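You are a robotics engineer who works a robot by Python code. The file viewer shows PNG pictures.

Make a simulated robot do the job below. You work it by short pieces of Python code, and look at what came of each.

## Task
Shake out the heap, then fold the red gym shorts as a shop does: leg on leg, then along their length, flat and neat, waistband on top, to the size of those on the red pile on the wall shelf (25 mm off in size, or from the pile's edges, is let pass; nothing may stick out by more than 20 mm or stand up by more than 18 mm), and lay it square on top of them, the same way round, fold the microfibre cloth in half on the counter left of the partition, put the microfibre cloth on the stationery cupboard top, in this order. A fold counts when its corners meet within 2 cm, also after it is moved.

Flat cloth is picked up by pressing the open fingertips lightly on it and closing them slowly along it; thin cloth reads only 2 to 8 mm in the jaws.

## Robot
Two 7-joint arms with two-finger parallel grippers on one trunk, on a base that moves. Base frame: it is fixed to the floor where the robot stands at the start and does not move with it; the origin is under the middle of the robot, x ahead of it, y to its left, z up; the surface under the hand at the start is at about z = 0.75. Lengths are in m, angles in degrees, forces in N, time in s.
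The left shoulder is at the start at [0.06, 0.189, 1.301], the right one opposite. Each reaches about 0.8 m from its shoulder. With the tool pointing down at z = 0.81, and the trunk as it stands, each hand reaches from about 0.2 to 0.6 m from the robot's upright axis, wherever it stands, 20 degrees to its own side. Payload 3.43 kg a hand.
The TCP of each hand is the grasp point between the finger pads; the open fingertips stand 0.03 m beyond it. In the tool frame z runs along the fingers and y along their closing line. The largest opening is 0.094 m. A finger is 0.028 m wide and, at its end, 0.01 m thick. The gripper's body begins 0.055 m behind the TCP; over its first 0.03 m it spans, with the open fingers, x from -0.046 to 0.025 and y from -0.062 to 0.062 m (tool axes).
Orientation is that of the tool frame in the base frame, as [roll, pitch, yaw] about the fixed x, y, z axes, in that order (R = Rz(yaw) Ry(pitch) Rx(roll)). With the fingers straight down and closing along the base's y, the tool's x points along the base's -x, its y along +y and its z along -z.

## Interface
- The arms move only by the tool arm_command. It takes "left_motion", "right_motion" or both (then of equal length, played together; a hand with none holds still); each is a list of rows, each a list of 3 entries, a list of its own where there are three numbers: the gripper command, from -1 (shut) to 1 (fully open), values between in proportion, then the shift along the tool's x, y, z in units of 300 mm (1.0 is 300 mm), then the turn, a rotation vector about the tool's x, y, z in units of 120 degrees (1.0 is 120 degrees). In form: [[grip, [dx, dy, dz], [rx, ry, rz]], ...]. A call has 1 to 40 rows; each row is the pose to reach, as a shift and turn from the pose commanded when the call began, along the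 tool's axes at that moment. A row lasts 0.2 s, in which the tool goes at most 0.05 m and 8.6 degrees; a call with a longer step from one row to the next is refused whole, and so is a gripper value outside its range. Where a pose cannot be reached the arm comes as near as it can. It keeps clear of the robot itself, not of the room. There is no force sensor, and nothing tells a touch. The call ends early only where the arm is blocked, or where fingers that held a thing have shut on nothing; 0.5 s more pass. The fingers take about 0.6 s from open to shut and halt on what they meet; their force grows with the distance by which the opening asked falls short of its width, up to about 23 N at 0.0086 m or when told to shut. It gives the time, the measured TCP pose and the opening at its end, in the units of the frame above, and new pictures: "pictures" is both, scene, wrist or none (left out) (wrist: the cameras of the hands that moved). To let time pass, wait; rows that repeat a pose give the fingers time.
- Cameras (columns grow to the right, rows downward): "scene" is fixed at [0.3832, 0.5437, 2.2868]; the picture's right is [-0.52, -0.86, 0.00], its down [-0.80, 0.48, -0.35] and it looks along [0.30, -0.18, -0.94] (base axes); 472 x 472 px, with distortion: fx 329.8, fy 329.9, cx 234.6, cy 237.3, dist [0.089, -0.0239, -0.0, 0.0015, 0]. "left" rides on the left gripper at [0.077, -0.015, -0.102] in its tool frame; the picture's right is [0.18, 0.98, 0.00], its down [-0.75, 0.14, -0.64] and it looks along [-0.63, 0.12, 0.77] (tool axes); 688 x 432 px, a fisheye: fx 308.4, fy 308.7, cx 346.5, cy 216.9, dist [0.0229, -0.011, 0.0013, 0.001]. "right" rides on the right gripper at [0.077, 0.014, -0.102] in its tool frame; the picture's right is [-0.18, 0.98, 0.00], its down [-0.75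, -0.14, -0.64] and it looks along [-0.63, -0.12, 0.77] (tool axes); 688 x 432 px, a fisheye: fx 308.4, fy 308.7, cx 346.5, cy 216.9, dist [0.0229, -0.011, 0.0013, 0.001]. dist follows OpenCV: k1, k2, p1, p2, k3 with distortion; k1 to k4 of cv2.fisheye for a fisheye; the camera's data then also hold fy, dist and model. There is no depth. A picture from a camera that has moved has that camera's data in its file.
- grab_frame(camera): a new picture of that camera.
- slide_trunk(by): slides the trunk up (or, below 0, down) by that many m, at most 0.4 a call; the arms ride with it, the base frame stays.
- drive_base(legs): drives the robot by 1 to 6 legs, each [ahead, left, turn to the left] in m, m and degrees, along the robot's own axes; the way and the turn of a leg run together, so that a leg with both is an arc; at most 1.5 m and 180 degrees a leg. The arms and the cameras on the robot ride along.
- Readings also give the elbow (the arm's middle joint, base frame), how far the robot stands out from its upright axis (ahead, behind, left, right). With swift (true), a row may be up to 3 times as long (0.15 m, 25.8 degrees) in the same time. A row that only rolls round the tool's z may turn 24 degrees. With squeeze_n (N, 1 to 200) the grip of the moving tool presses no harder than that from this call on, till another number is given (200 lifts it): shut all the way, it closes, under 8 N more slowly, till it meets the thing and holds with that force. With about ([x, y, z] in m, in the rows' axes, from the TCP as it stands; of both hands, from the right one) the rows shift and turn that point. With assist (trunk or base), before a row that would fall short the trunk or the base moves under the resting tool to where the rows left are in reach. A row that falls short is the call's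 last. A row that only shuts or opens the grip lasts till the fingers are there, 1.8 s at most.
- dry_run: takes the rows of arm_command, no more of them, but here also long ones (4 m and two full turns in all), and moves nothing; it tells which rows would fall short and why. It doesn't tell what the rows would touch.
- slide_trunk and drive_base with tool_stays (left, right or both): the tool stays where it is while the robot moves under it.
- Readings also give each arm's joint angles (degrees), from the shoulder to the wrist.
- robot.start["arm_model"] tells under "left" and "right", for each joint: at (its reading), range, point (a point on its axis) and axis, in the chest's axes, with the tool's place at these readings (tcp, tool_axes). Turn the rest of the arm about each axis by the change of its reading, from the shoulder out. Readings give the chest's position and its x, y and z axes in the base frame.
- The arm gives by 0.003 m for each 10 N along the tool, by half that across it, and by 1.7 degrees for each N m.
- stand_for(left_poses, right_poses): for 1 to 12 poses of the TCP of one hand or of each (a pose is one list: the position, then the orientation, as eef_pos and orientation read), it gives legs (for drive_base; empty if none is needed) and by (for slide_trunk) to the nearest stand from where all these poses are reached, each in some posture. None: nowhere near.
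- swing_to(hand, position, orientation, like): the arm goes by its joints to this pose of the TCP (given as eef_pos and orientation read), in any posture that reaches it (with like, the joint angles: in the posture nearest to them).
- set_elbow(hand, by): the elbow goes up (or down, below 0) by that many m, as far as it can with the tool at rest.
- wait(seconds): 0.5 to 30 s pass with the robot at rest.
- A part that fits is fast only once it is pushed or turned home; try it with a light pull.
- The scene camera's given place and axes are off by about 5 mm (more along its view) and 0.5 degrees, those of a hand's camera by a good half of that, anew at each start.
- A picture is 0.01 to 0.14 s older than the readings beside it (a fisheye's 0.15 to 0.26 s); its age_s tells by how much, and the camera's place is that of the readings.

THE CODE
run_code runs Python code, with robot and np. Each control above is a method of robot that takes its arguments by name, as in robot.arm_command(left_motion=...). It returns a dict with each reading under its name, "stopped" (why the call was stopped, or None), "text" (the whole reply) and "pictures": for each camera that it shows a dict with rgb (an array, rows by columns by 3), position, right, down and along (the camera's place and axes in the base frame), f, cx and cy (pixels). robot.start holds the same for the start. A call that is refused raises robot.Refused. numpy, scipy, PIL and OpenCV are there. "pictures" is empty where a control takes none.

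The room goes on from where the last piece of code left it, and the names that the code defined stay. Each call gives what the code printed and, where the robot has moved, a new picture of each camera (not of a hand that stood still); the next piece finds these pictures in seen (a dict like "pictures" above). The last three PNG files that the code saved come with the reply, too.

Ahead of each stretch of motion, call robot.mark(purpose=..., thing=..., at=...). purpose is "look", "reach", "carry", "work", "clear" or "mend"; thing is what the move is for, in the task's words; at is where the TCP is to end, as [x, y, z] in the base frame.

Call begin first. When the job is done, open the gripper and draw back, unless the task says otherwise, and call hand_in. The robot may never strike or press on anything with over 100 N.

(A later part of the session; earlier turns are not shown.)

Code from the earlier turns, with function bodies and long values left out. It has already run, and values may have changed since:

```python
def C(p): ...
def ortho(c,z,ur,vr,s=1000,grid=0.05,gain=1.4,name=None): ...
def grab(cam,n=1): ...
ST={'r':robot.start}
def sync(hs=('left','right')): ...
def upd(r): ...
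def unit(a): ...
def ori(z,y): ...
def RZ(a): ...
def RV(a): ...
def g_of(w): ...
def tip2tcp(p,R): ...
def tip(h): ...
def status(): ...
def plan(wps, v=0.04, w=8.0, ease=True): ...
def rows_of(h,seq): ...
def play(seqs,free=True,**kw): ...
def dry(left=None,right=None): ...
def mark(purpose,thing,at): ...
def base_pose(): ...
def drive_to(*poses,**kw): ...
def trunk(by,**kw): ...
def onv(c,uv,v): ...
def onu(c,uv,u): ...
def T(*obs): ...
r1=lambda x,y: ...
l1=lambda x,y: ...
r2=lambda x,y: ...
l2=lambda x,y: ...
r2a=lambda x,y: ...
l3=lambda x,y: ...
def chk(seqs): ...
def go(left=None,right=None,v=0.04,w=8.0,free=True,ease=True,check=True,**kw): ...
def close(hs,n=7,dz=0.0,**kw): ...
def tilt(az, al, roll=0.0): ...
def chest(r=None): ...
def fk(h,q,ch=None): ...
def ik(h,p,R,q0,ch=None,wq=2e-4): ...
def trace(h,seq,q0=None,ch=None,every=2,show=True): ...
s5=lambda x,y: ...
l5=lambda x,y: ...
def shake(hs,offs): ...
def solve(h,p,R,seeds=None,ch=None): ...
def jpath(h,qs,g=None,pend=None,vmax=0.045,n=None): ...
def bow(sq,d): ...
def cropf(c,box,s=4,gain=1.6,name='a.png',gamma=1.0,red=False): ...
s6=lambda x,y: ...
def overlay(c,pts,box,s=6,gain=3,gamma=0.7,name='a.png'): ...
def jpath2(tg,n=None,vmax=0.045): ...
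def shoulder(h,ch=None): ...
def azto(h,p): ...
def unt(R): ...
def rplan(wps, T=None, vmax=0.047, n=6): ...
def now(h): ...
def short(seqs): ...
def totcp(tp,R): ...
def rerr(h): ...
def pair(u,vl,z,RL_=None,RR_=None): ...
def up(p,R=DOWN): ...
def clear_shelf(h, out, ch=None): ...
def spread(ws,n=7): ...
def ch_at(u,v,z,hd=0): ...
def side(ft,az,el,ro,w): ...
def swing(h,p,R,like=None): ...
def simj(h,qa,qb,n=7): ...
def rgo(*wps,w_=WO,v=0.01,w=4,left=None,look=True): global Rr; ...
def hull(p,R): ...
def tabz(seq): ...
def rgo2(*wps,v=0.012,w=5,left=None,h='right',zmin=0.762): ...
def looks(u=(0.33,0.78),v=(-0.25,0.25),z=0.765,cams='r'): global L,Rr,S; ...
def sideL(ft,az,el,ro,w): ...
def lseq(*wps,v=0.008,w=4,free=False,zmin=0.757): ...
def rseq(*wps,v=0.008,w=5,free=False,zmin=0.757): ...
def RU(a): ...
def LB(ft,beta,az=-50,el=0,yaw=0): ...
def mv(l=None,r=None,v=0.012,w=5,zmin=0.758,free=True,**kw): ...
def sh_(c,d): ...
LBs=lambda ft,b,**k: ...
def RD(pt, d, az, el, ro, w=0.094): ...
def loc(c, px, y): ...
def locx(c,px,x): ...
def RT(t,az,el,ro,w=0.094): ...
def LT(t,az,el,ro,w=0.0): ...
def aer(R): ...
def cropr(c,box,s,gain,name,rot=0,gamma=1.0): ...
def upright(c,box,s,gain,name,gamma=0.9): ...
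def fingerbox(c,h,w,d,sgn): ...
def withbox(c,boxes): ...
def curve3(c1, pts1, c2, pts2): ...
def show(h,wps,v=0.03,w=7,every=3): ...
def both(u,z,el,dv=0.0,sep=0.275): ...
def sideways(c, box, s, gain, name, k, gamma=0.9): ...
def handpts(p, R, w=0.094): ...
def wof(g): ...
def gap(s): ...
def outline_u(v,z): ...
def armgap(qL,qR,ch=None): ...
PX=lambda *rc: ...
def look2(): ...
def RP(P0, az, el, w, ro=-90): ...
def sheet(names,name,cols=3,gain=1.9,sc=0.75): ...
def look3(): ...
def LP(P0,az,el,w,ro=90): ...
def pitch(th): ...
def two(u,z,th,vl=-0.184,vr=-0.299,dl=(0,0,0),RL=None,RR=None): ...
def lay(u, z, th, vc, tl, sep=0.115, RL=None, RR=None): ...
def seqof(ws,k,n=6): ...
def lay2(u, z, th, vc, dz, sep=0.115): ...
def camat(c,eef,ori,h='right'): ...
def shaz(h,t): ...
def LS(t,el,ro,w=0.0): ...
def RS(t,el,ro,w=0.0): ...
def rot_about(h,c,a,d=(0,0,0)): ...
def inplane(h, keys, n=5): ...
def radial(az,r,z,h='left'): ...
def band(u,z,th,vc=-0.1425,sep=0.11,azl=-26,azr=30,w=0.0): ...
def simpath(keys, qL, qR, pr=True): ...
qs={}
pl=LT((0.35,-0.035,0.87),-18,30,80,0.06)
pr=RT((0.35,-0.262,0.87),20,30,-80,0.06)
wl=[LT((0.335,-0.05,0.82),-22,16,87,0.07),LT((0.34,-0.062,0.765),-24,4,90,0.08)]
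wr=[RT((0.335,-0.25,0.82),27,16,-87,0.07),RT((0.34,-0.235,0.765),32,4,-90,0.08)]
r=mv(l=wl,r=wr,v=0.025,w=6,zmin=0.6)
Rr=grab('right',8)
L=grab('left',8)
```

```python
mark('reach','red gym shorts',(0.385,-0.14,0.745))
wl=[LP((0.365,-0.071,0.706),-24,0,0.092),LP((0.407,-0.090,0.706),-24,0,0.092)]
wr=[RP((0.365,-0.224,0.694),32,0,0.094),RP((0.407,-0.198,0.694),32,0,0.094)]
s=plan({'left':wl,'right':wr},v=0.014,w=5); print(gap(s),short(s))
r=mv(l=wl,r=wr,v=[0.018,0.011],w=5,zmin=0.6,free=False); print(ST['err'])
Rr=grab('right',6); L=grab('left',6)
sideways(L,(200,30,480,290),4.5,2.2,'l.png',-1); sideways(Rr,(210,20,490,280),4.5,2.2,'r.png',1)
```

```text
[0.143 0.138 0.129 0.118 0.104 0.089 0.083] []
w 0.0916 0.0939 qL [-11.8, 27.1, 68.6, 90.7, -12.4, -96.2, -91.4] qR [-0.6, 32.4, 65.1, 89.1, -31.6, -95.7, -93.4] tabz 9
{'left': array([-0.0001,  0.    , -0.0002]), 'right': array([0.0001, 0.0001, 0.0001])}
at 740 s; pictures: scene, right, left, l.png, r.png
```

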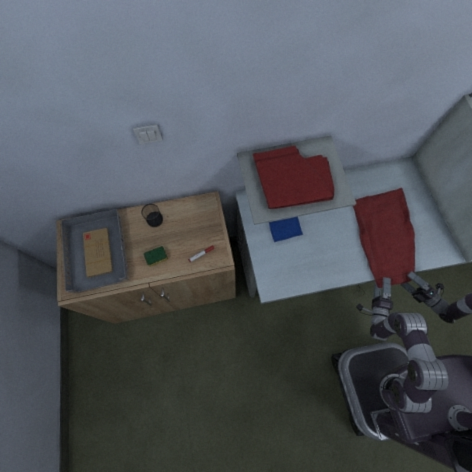

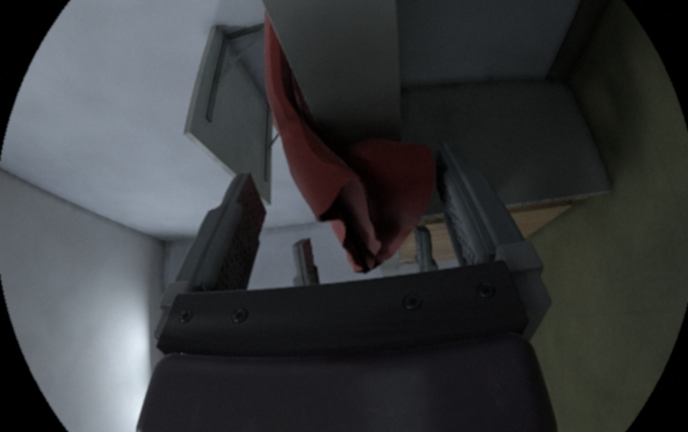

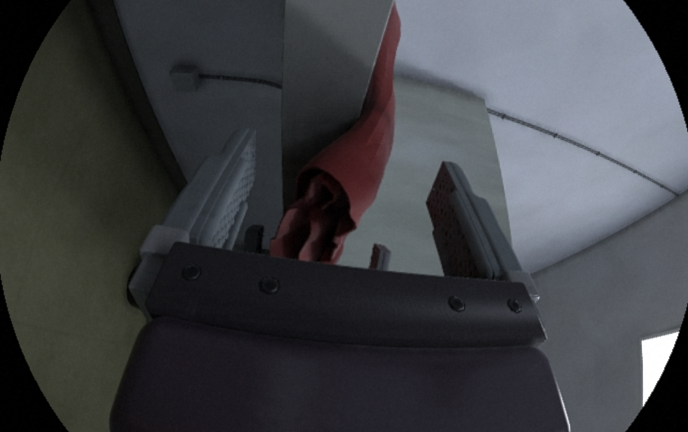

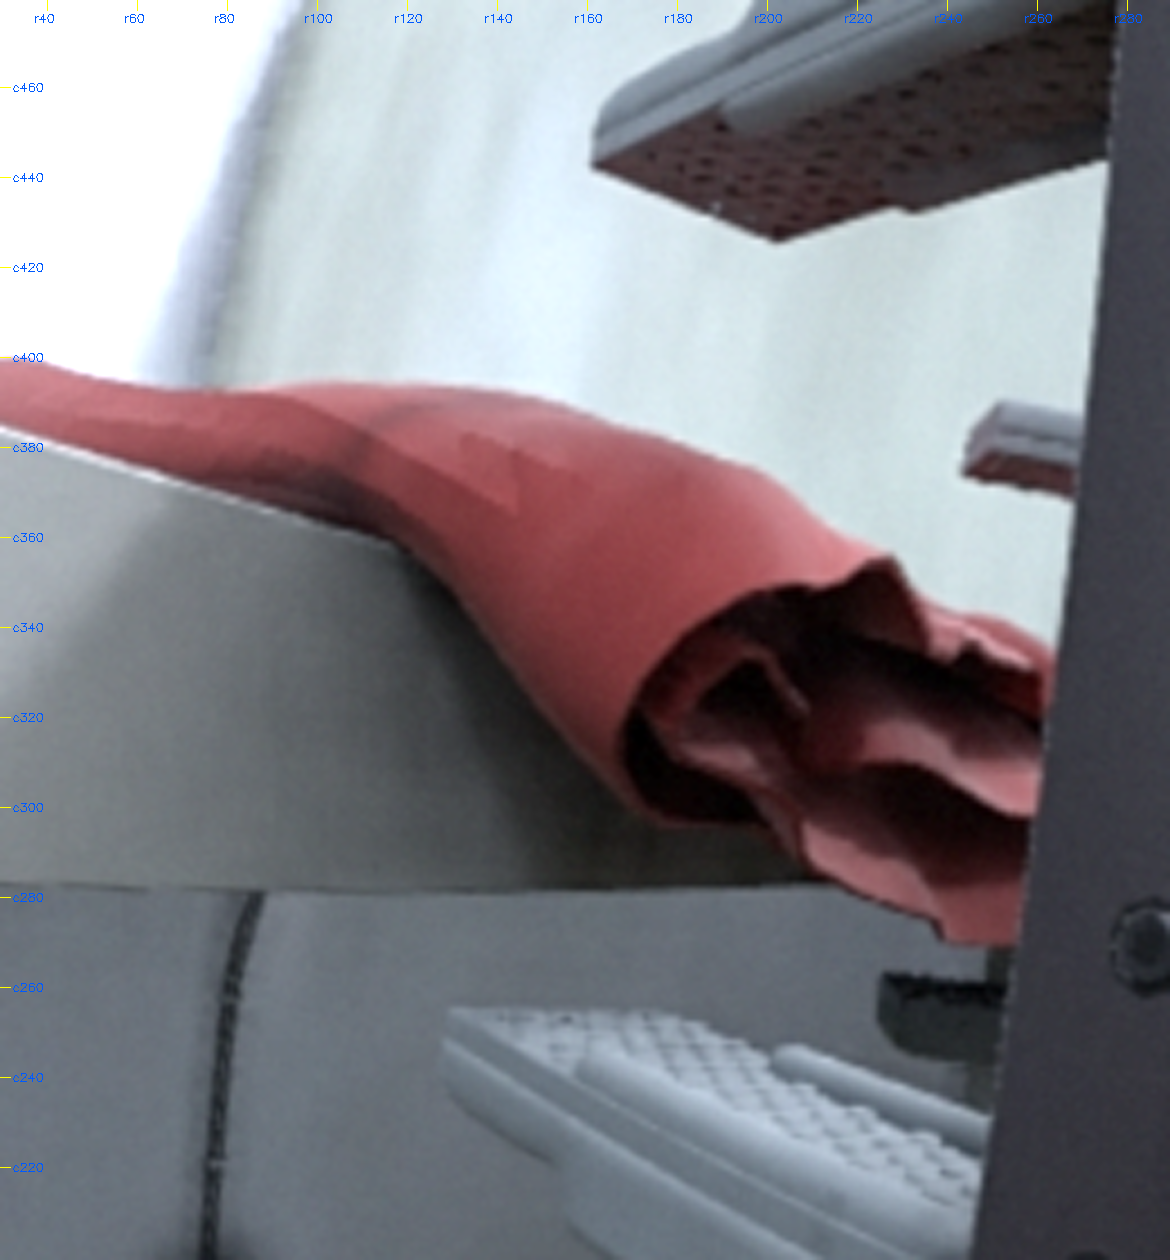

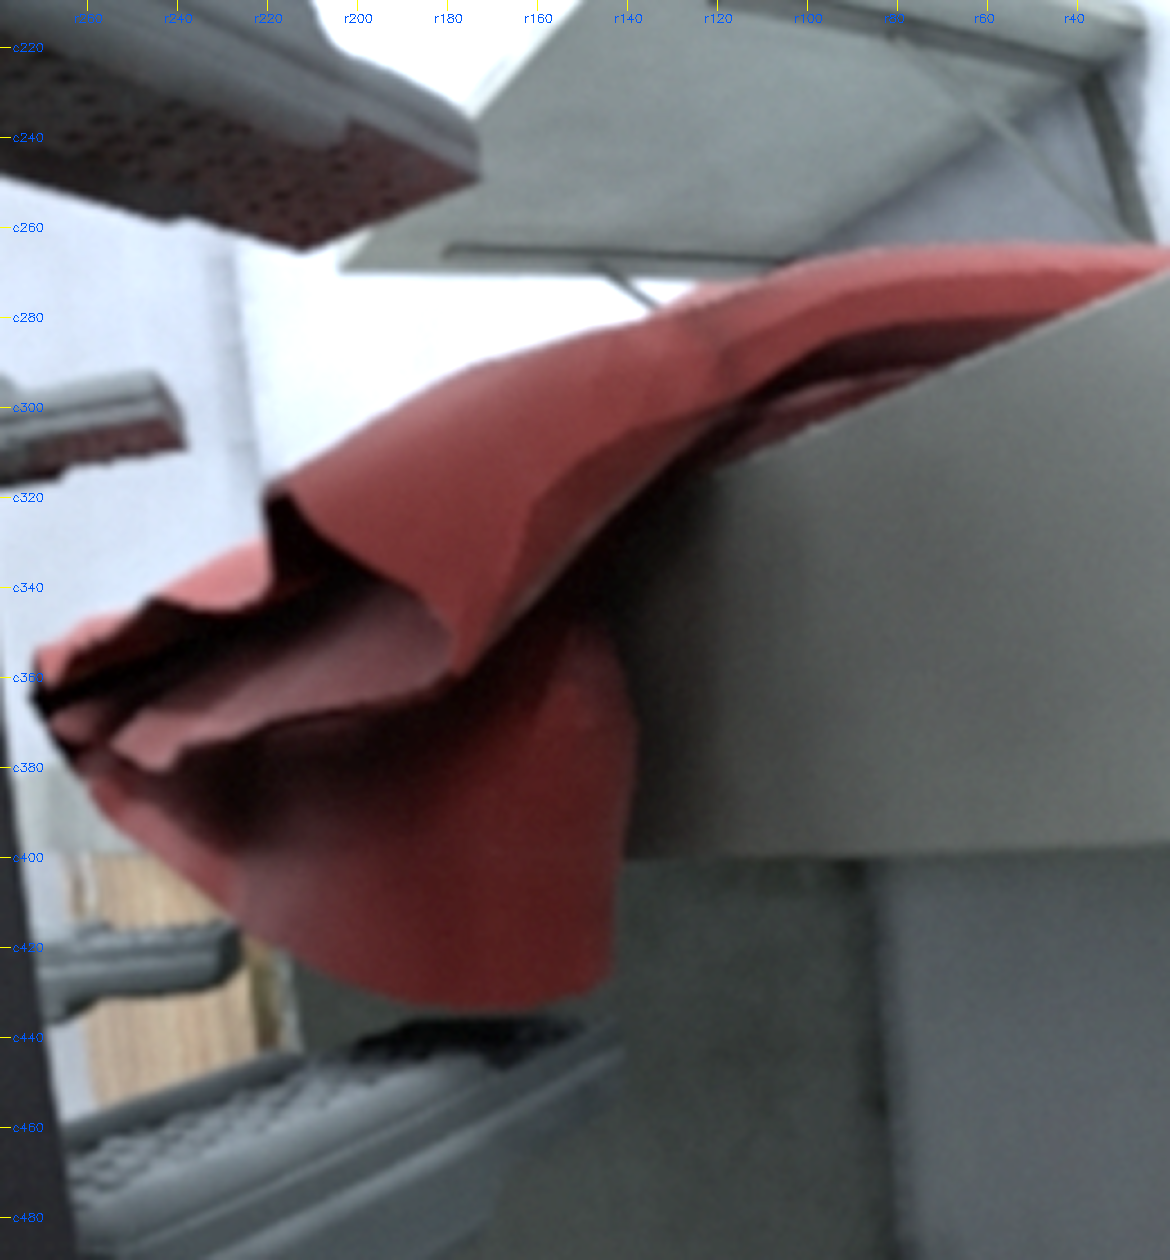

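```python
wl=[LP((0.407,-0.090,0.714),-24,0,0.085),LP((0.406,-0.090,0.726),-24,0,0.072),LP((0.404,-0.089,0.737),-24,0,0.06),LP((0.403,-0.089,0.748),-24,0,0.05)]
wr=[RP((0.407,-0.198,0.700),32,0,0.092),RP((0.397,-0.199,0.715),32,0,0.08),RP((0.391,-0.2,0.731),32,0,0.065),RP((0.392,-0.2,0.746),32,0,0.05)]
r=mv(l=wl,r=wr,v=0.007,w=5,zmin=0.6,free=False); print(ST['err'])
Rr=grab('right',6); L=grab('left',6)
sideways(L,(220,30,460,290),5,2.2,'l.png',-1); sideways(Rr,(230,20,470,280),5,2.2,'r.png',1)
```

```text
w 0.0498 0.0502 qL [-11.8, 22.2, 68.1, 95.2, -12.4, -95.2, -91.2] qR [-0.3, 24.6, 65.8, 96.5, -31.7, -96.2, -93.7] tabz 9
{'left': array([ 0.0004, -0.0001, -0.0003]), 'right': array([ 0.0003,  0.0007, -0.0006])}
at 742 s; pictures: scene, right, left, l.png, r.png
```

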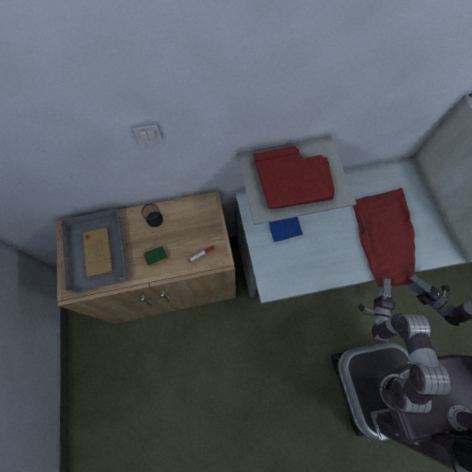

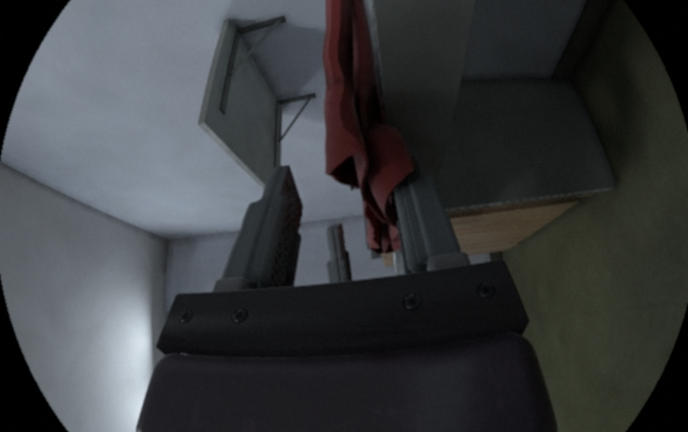

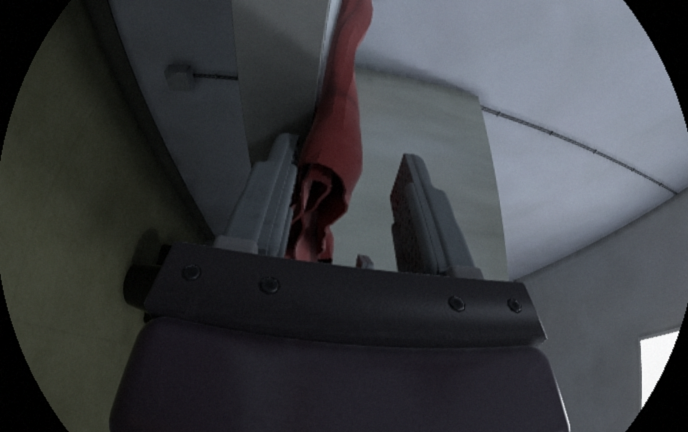

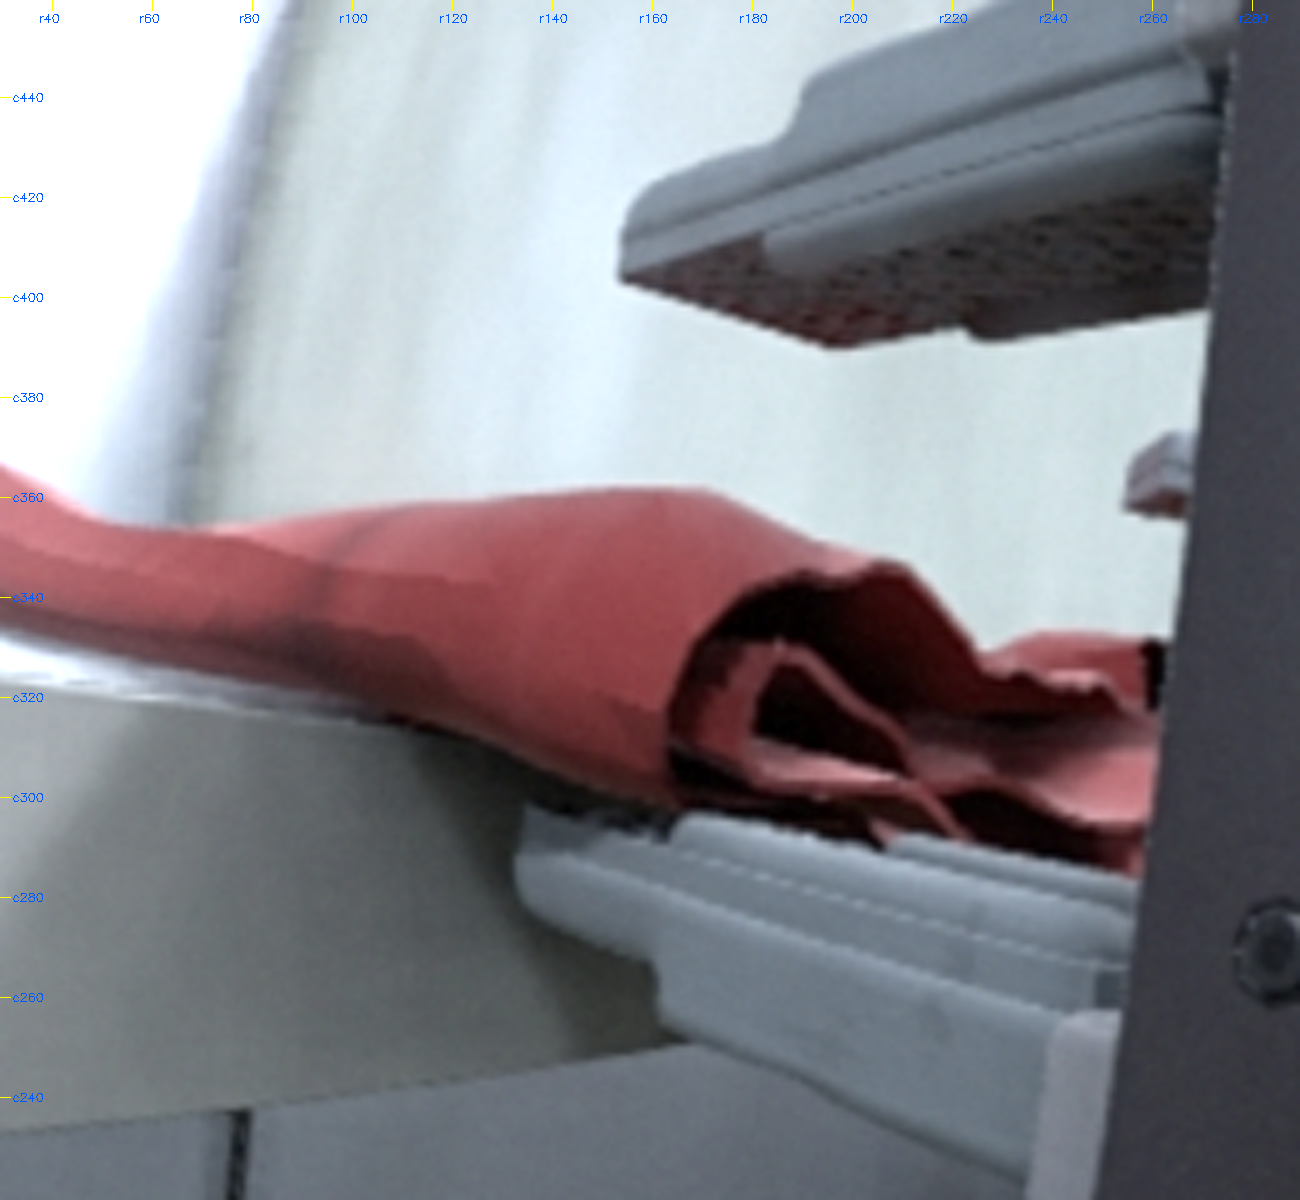

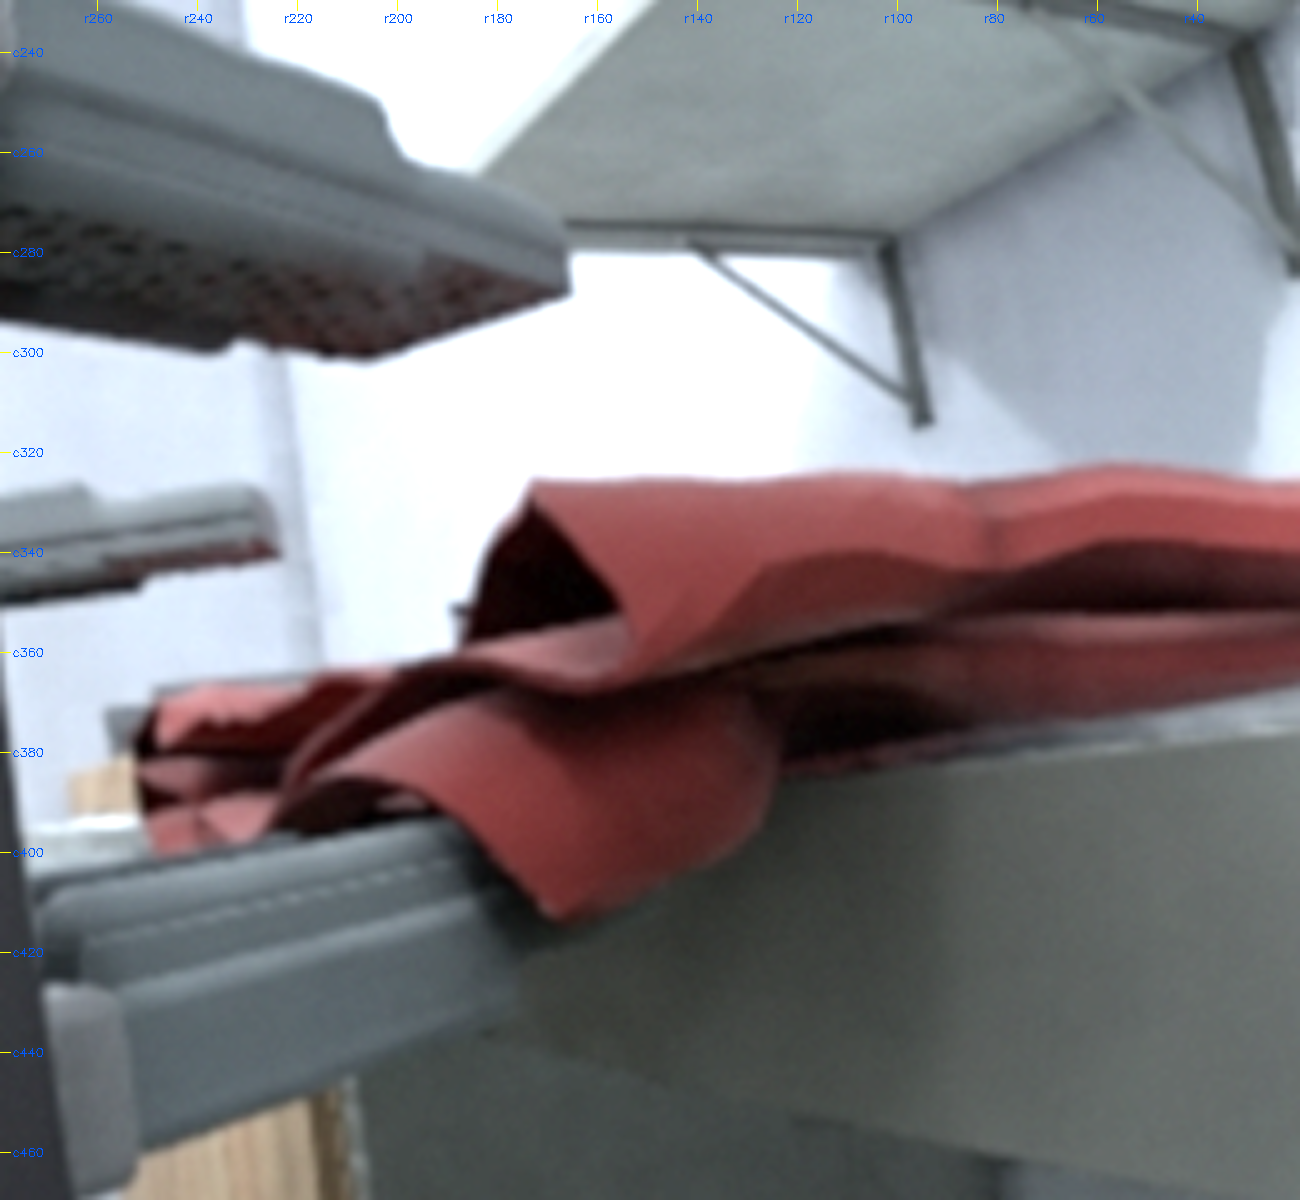

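```python
for n,p,v in [('up hip',(363,152),-0.233),('low hip',(413,166),-0.222),('top',(327,172),-0.205),('low over pad',(387,195),-0.203),('2nd',(362,185),-0.203)]:
    print(n,onv(Rr,p,v))
for n,p,v in [('left end',(312,163),-0.057),('top',(345,195),-0.08),('inner',(330,185),-0.075)]:
    print(n,onv(L,p,v))
S=grab('scene',10); ortho(S,0.76,(0.30,0.55),(-0.35,0.05),s=3000,gain=2,name='o.png')
```

```text
up hip [[ 0.38   -0.233   0.7602]]
low hip [[ 0.3766 -0.222   0.7413]]
top [[ 0.3886 -0.205   0.7798]]
low over pad [[ 0.3732 -0.203   0.7532]]
2nd [[ 0.38  -0.203  0.764]]
left end [[ 0.3793 -0.057   0.7566]]
top [[ 0.3815 -0.08    0.7724]]
inner [[ 0.3823 -0.075   0.7651]]
at 742 s; pictures: o.png
```

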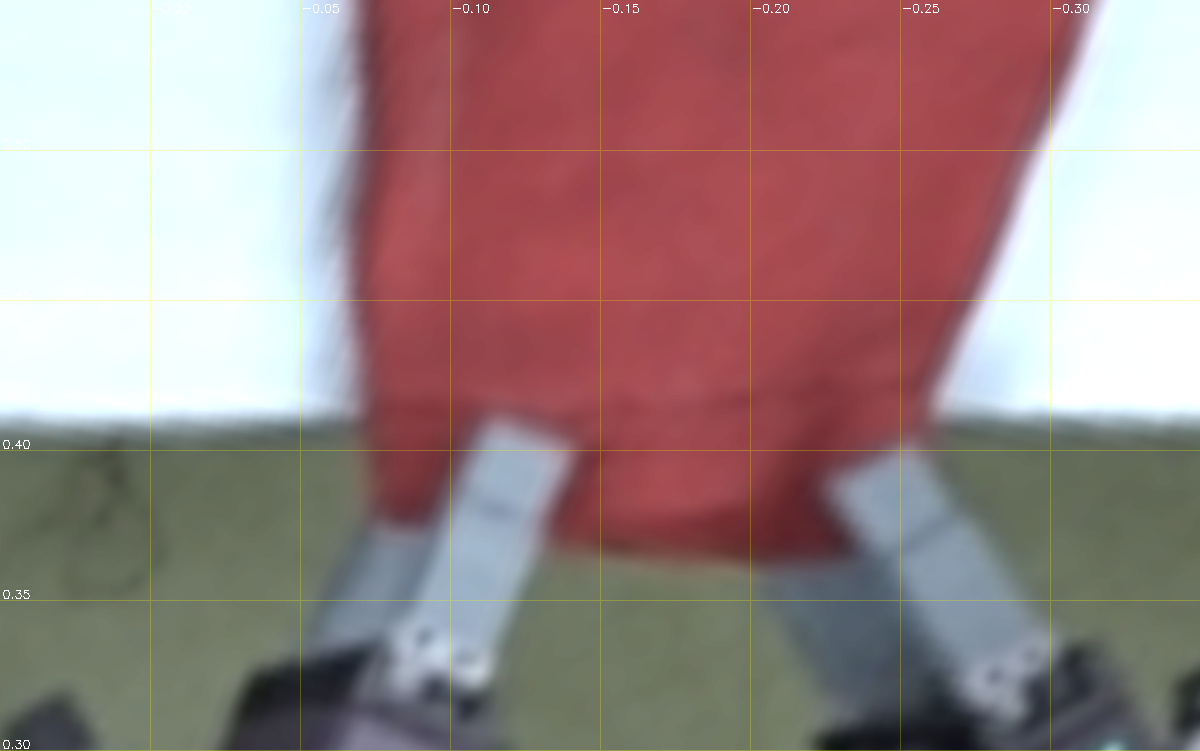

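```python
mark('reach','red gym shorts',(0.38,-0.14,0.756))
wl=[LP((0.405,-0.090,0.750),-24,0,0.046),LP((0.407,-0.0905,0.751),-24,0,0.04),LP((0.407,-0.0905,0.752),-24,0,0.022),LT((0.407,-0.0905,0.756),-24,0,90,0.0),LT((0.407,-0.0905,0.756),-24,0,90,0.0)]
wr=[RP((0.399,-0.2,0.749),32,0,0.048),RP((0.406,-0.199,0.750),32,0,0.044),RP((0.406,-0.199,0.751),32,0,0.024),RT((0.406,-0.199,0.755),32,0,-90,0.0),RT((0.406,-0.199,0.755),32,0,-90,0.0)]
r=mv(l=wl,r=wr,v=0.004,w=5,zmin=0.6,free=False); print(ST['err'])
r=upd(robot.wait(seconds=0.5)); print(r['left_grip_width'],r['right_grip_width'])
Rr=grab('right',6); L=grab('left',6)
sideways(L,(220,30,460,290),5,2.2,'l.png',-1); sideways(Rr,(230,20,470,280),5,2.2,'r.png',1)
```

```text
w 0.0087 0.0076 qL [-11.9, 26.4, 68.6, 91.2, -12.3, -96.1, -91.3] qR [-0.4, 29.3, 65.1, 91.3, -31.7, -95.5, -93.3] tabz 9
{'left': array([-0.    , -0.0004, -0.0007]), 'right': array([ 0.0001,  0.0003, -0.0004])}
0.0087 0.0076
at 744 s; pictures: scene, right, left, l.png, r.png
```

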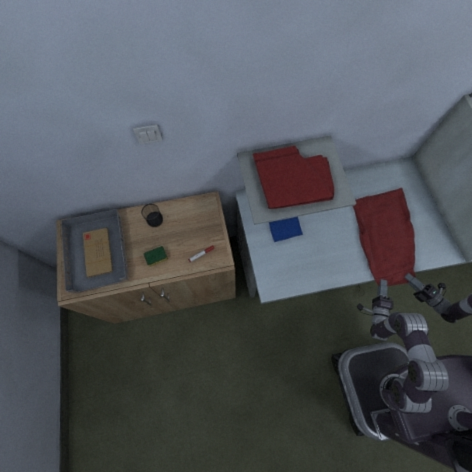

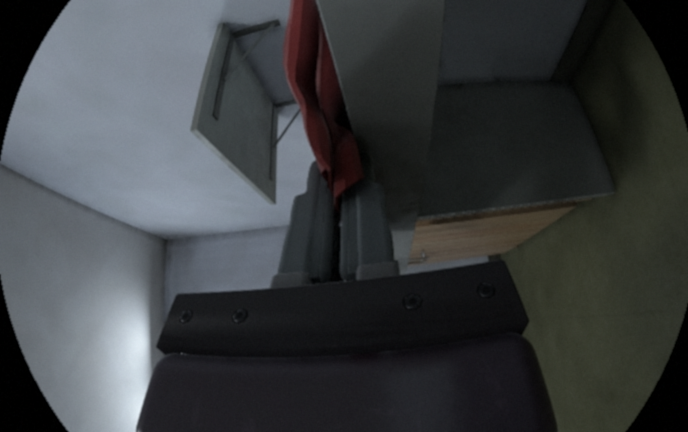

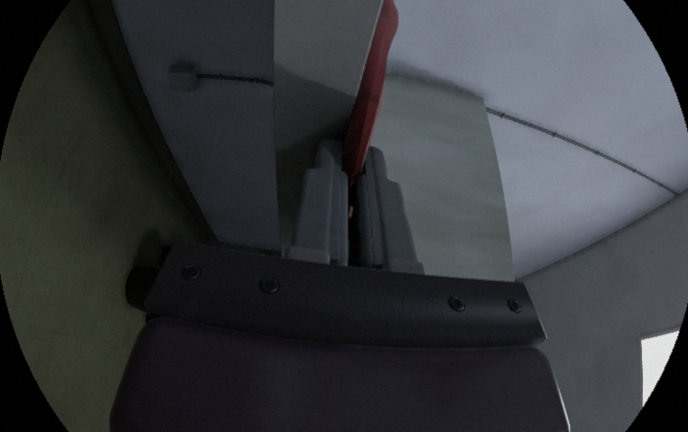

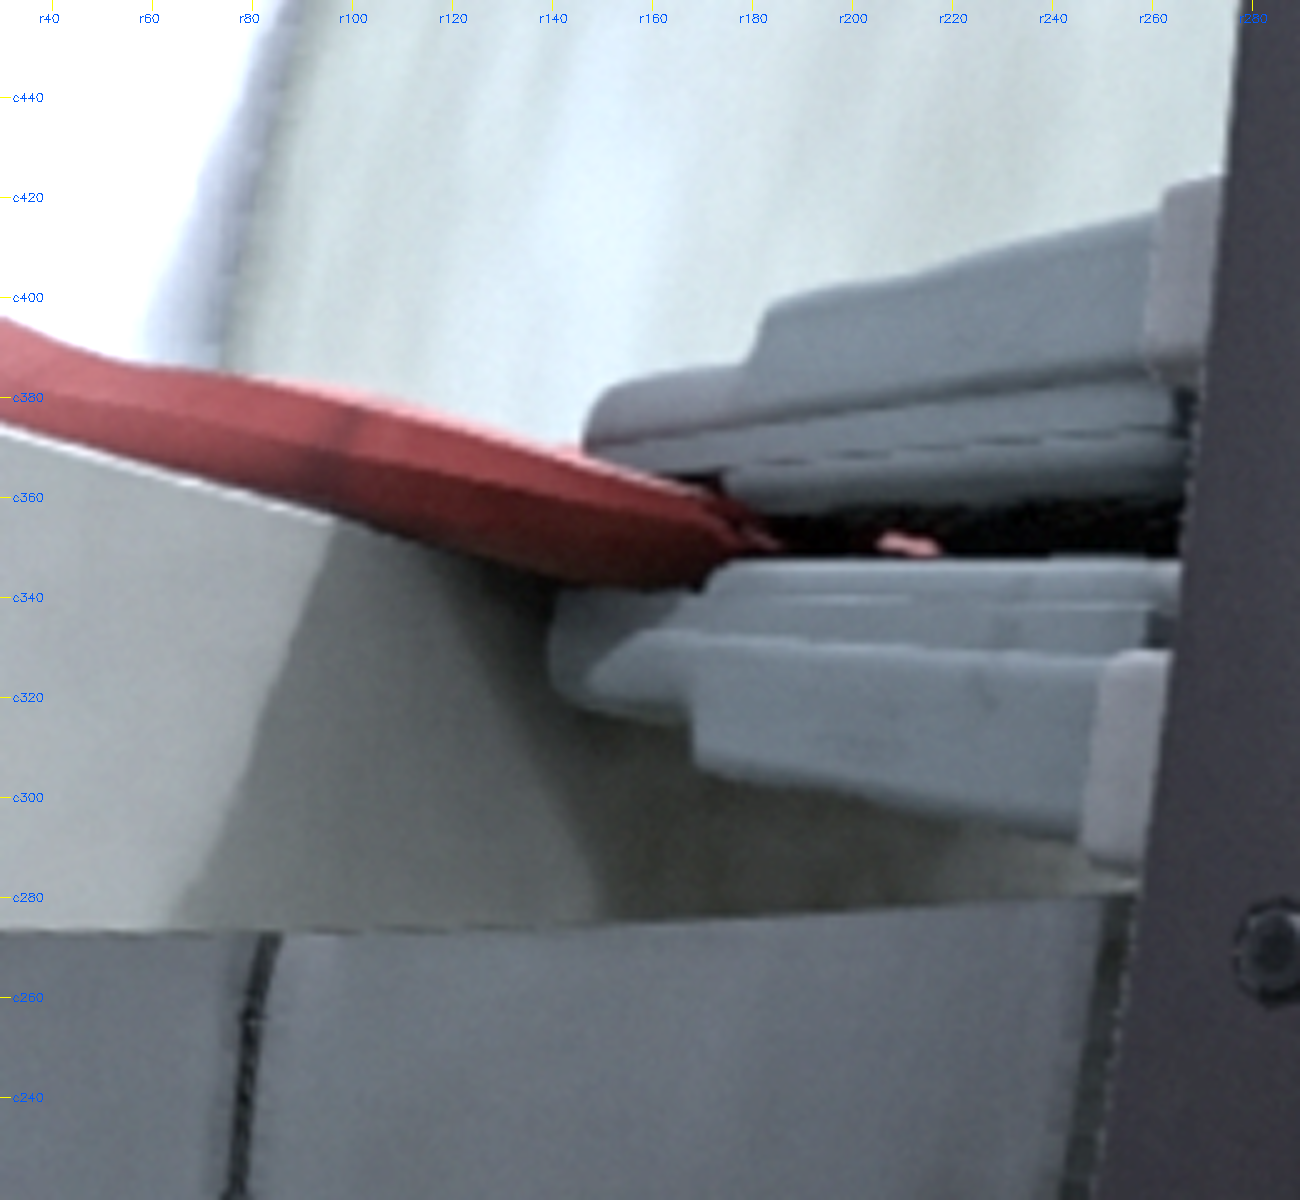

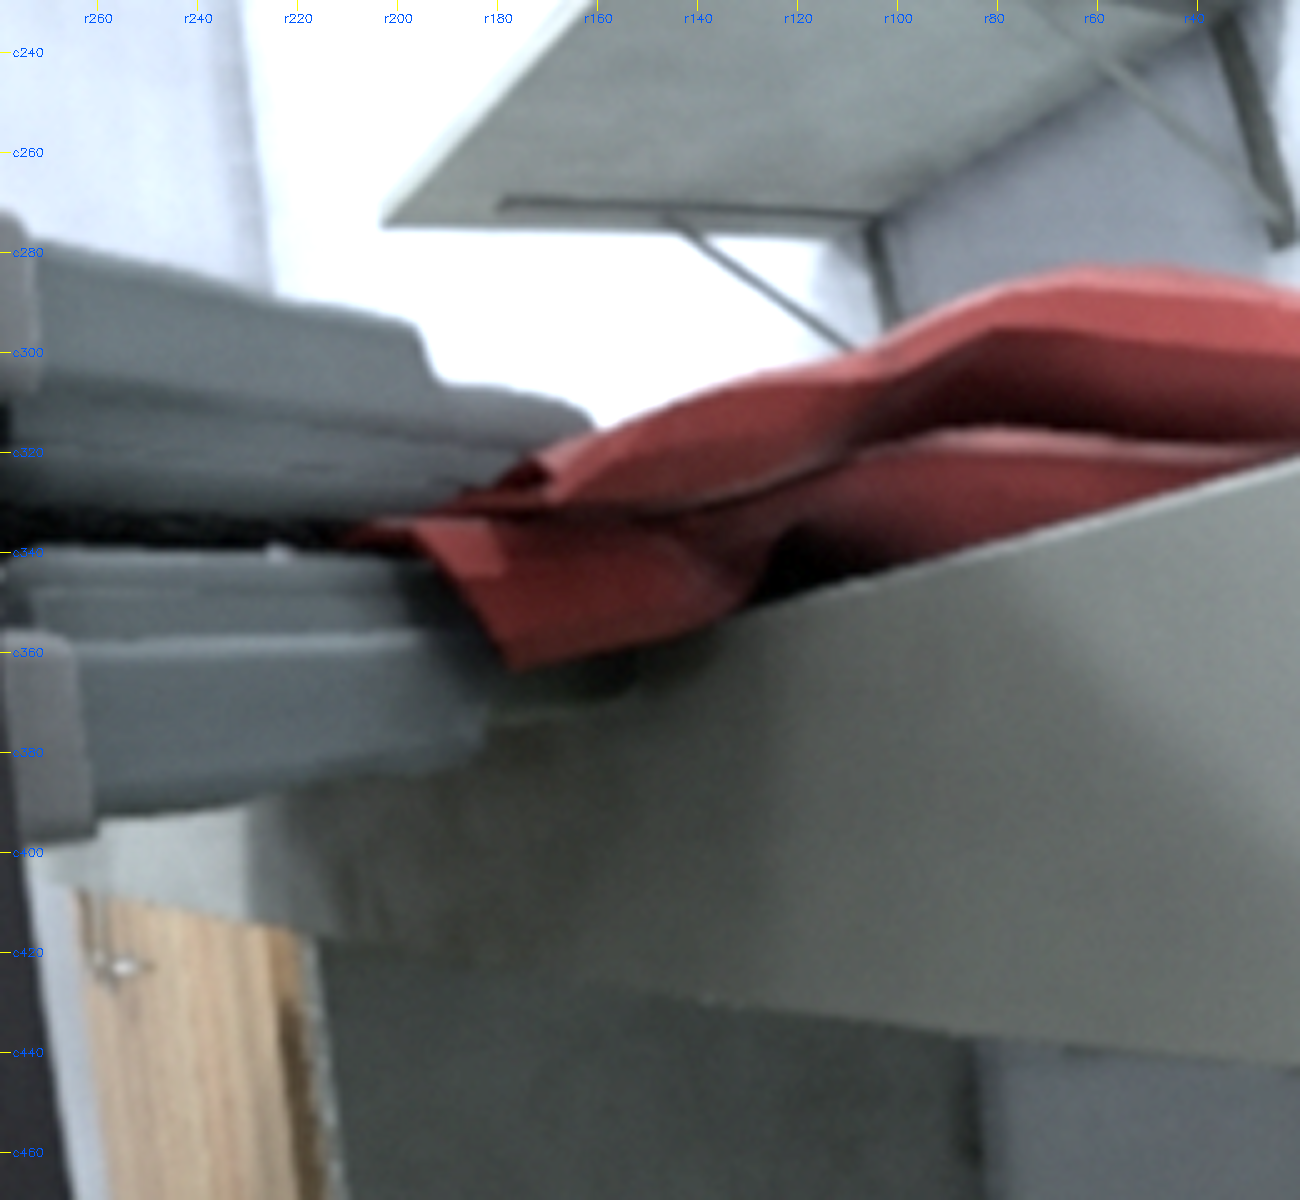

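```python
VC=-0.1448; SEP=0.1085
def bw(keys,**kw):
    # keys: (u,z,th[,vc[,azl[,azr]]])
    wl=[];wr=[]
    for k in keys:
        k=list(k)+[VC,-24,32][len(k)-3:]
        l,r=band(k[0],k[1],k[2],vc=k[3],sep=SEP,azl=k[4],azr=k[5]); wl.append(l); wr.append(r)
    return wl,wr
mark('work','red gym shorts',(0.375,-0.145,0.935))
wl,wr=bw([(0.403,0.775,8),(0.398,0.82,32)])
r=mv(l=wl,r=wr,v=0.014,w=5,zmin=0.6)
r=trunk(0.10); print(r['left_grip_width'],r['right_grip_width'],tip('left'),tip('right'))
Rr=grab('right',6); L=grab('left',6)
sideways(L,(0,0,688,432),2,2,'l.png',-1); sideways(Rr,(0,0,688,432),2,2,'r.png',1)
S=grab('scene',10); ortho(S,0.76,(0.33,0.95),(-0.5,0.1),s=1600,gain=2,name='o.png')
```

```text
w 0.0087 0.0076 qL [-11.0, 0.6, 44.6, 117.0, -21.1, -44.0, -69.0] qR [-0.5, 4.5, 42.8, 116.4, -42.1, -50.8, -60.0] tabz 9
0.0087 0.0076 [ 0.3985 -0.0902  0.9191] [ 0.3986 -0.1991  0.9199]
at 749 s; pictures: scene, right, left, l.png, r.png, o.png
```

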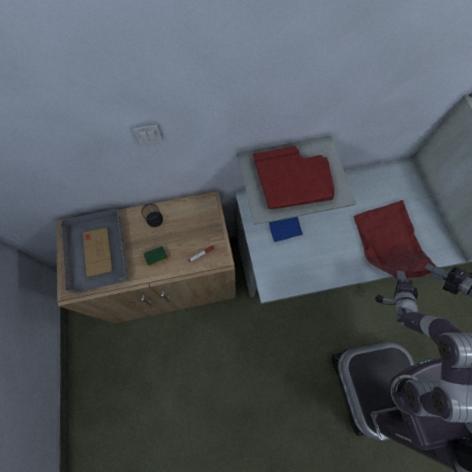

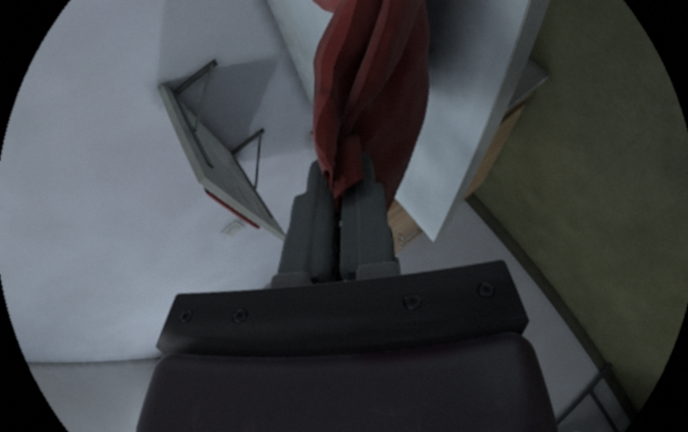

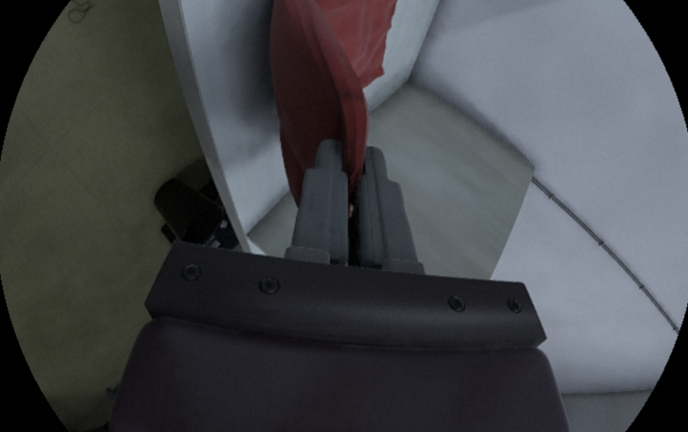

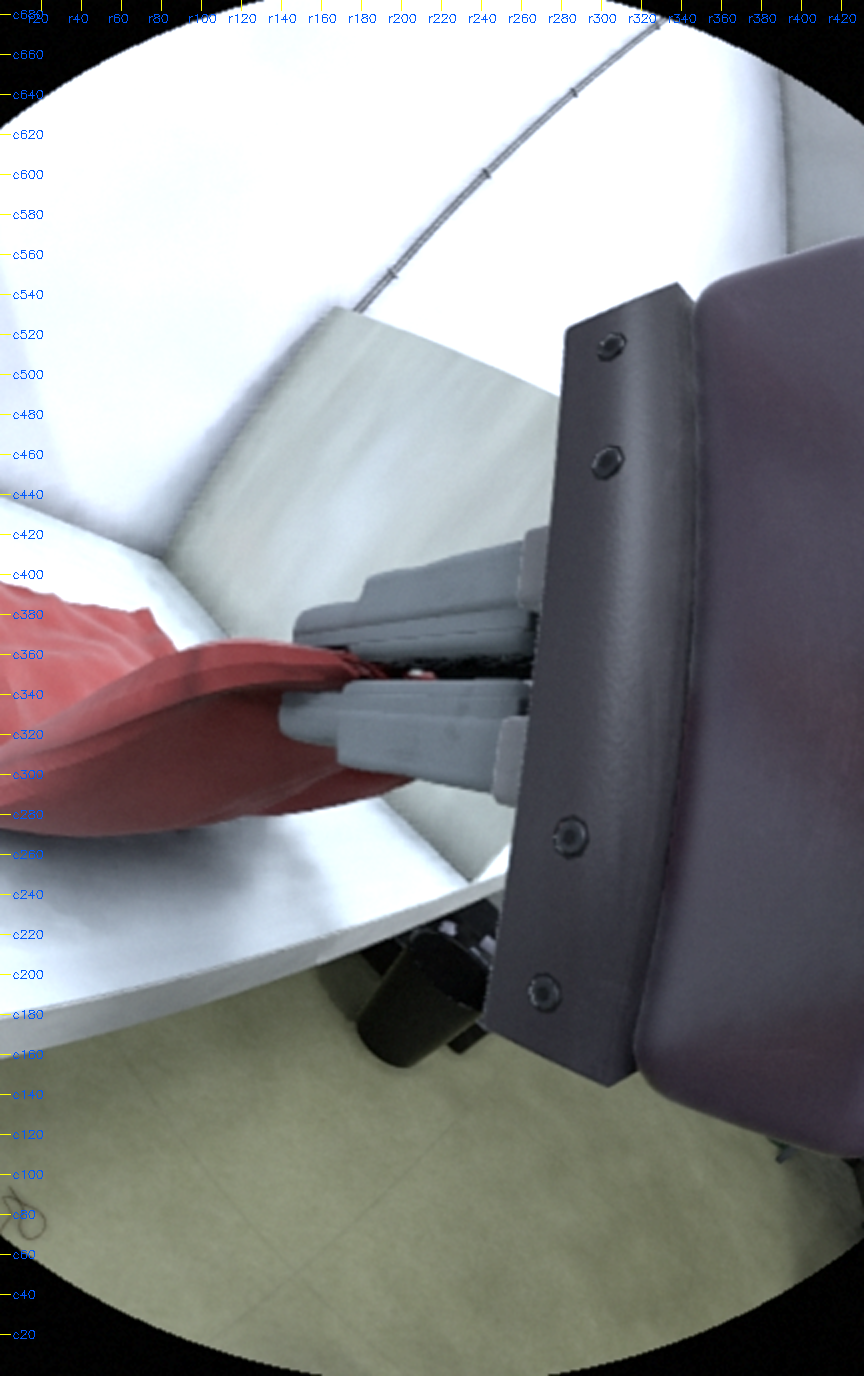

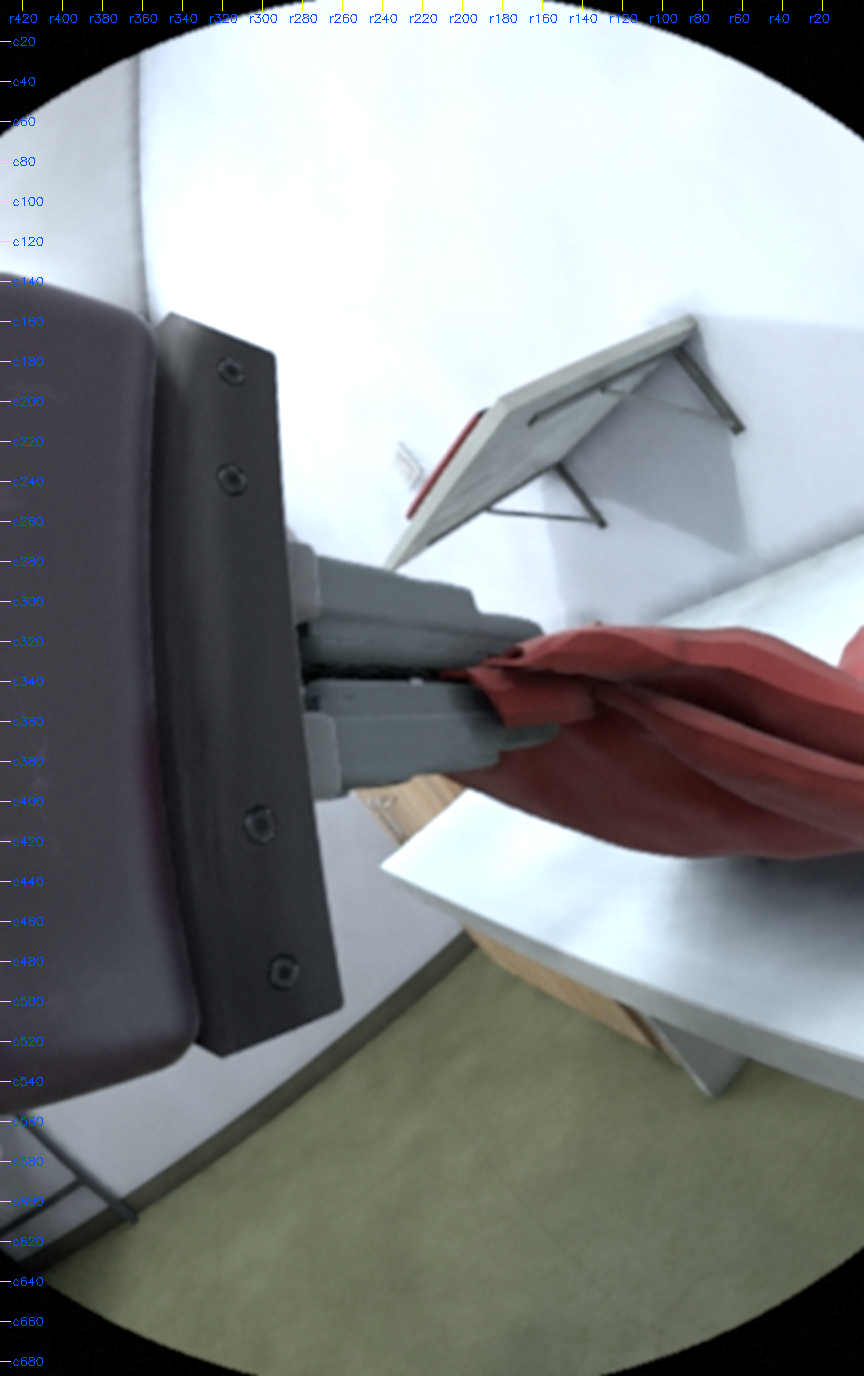

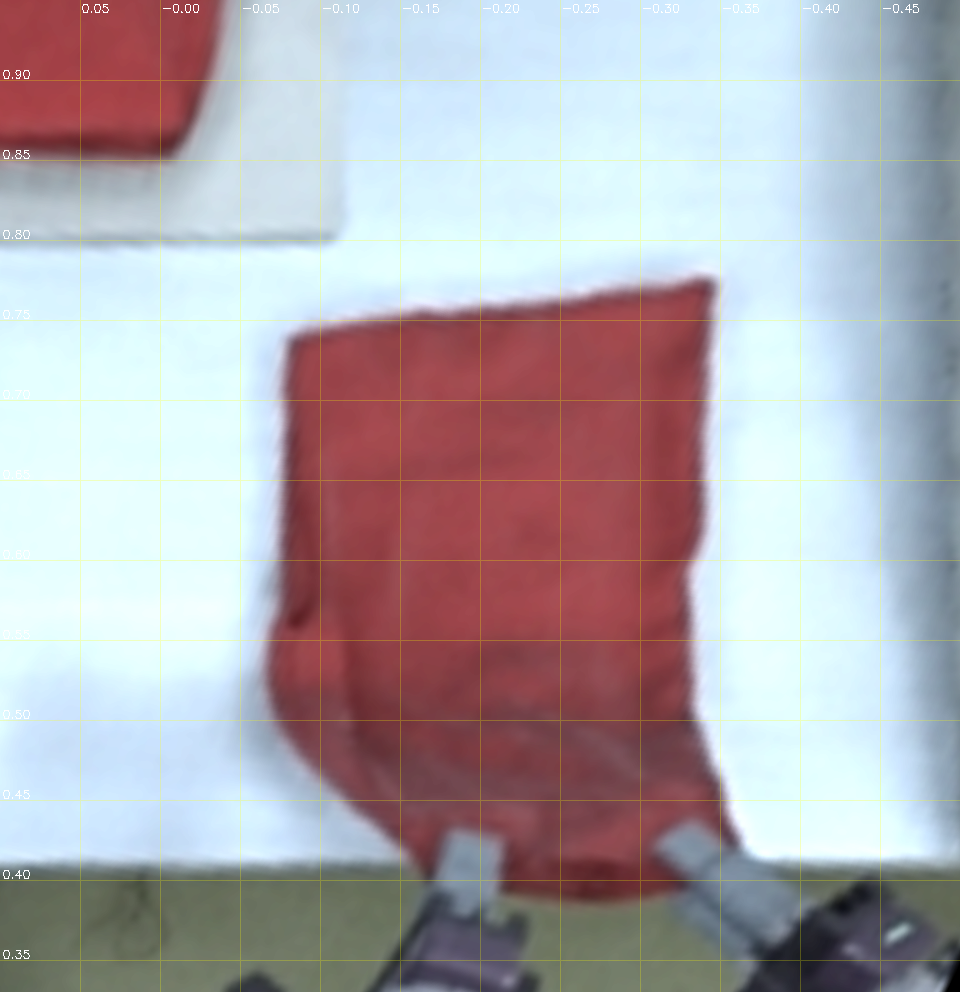

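```python
for ut,th,azl,vc,bu,bv,cz in [(0.635,100,-13,-0.121,0.22,-0.19,1.135),(0.635,95,-13,-0.121,0.22,-0.19,1.135),(0.635,100,-12,-0.121,0.24,-0.19,1.16),(0.62,100,-13,-0.121,0.22,-0.19,1.135),(0.67,92,-12,-0.121,0.24,-0.19,1.135),(0.635,105,-12,-0.135,0.24,-0.19,1.15)]:
    ch=ch_at(bu,bv,cz); l,r=band(ut,0.785,th,vc=vc,sep=SEP,azl=azl,azr=34)
    qL,eL,rL=ik('left',l[0],l[1],np.array([-5,62,5,85,-144,-52,71.]),ch); qR,eR,rR=ik('right',r[0],r[1],np.array([-1,62,7,84,-141,-54,66.]),ch)
    print(ut,th,azl,vc,bu,bv,cz,qL.round(0),qR.round(0),round(max(eL,eR),3),'shelf',clear_shelf('left',[(qL,0,0)],ch),'wr',fk('left',qL,ch)[0][5].round(3))
# shelf corner from the hand cameras
print(T((Rr,(200,181)),(S,(355,203.5))))
```

```text
0.635 100 -13 -0.121 0.22 -0.19 1.135 [  -2.   54.   12.   99. -151.  -28.   66.] [ -10.   56.   20.   90. -113.  -39.   41.] 0.0 shelf 0.061 wr [ 0.675 -0.014  1.011]
0.635 95 -13 -0.121 0.22 -0.19 1.135 [  -2.   50.   17.  101. -142.  -21.   56.] [ -11.   50.   27.   89. -105.  -36.   31.] 0.0 shelf 0.067 wr [ 0.655 -0.014  1.013]
0.635 100 -12 -0.121 0.24 -0.19 1.16 [  -3.   55.   15.   99. -147.  -23.   62.] [ -11.   56.   26.   88. -107.  -37.   34.] 0.0 shelf 0.064 wr [ 0.675 -0.018  1.011]
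0.62 100 -13 -0.121 0.22 -0.19 1.135 [  -2.   52.   14.  101. -148.  -26.   63.] [ -11.   53.   23.   92. -110.  -38.   37.] 0.0 shelf 0.065 wr [ 0.66  -0.014  1.011]
0.67 92 -12 -0.121 0.24 -0.19 1.135 [  -3.   49.   17.  100. -140.  -19.   55.] [ -11.   50.   29.   87. -103.  -35.   28.] 0.0 shelf 0.063 wr [ 0.678 -0.018  1.015]
0.635 105 -12 -0.135 0.24 -0.19 1.15 [  -5.   57.   11.   97. -154.  -31.   72.] [  -8.   59.   19.   90. -117.  -41.   44.] 0.0 shelf 0.075 wr [ 0.694 -0.032  1.007]
(array([0.6733, 0.0456, 1.0691]), [0.0048, 0.0048])
at 749 s; pictures: none, as the robot has not moved
```

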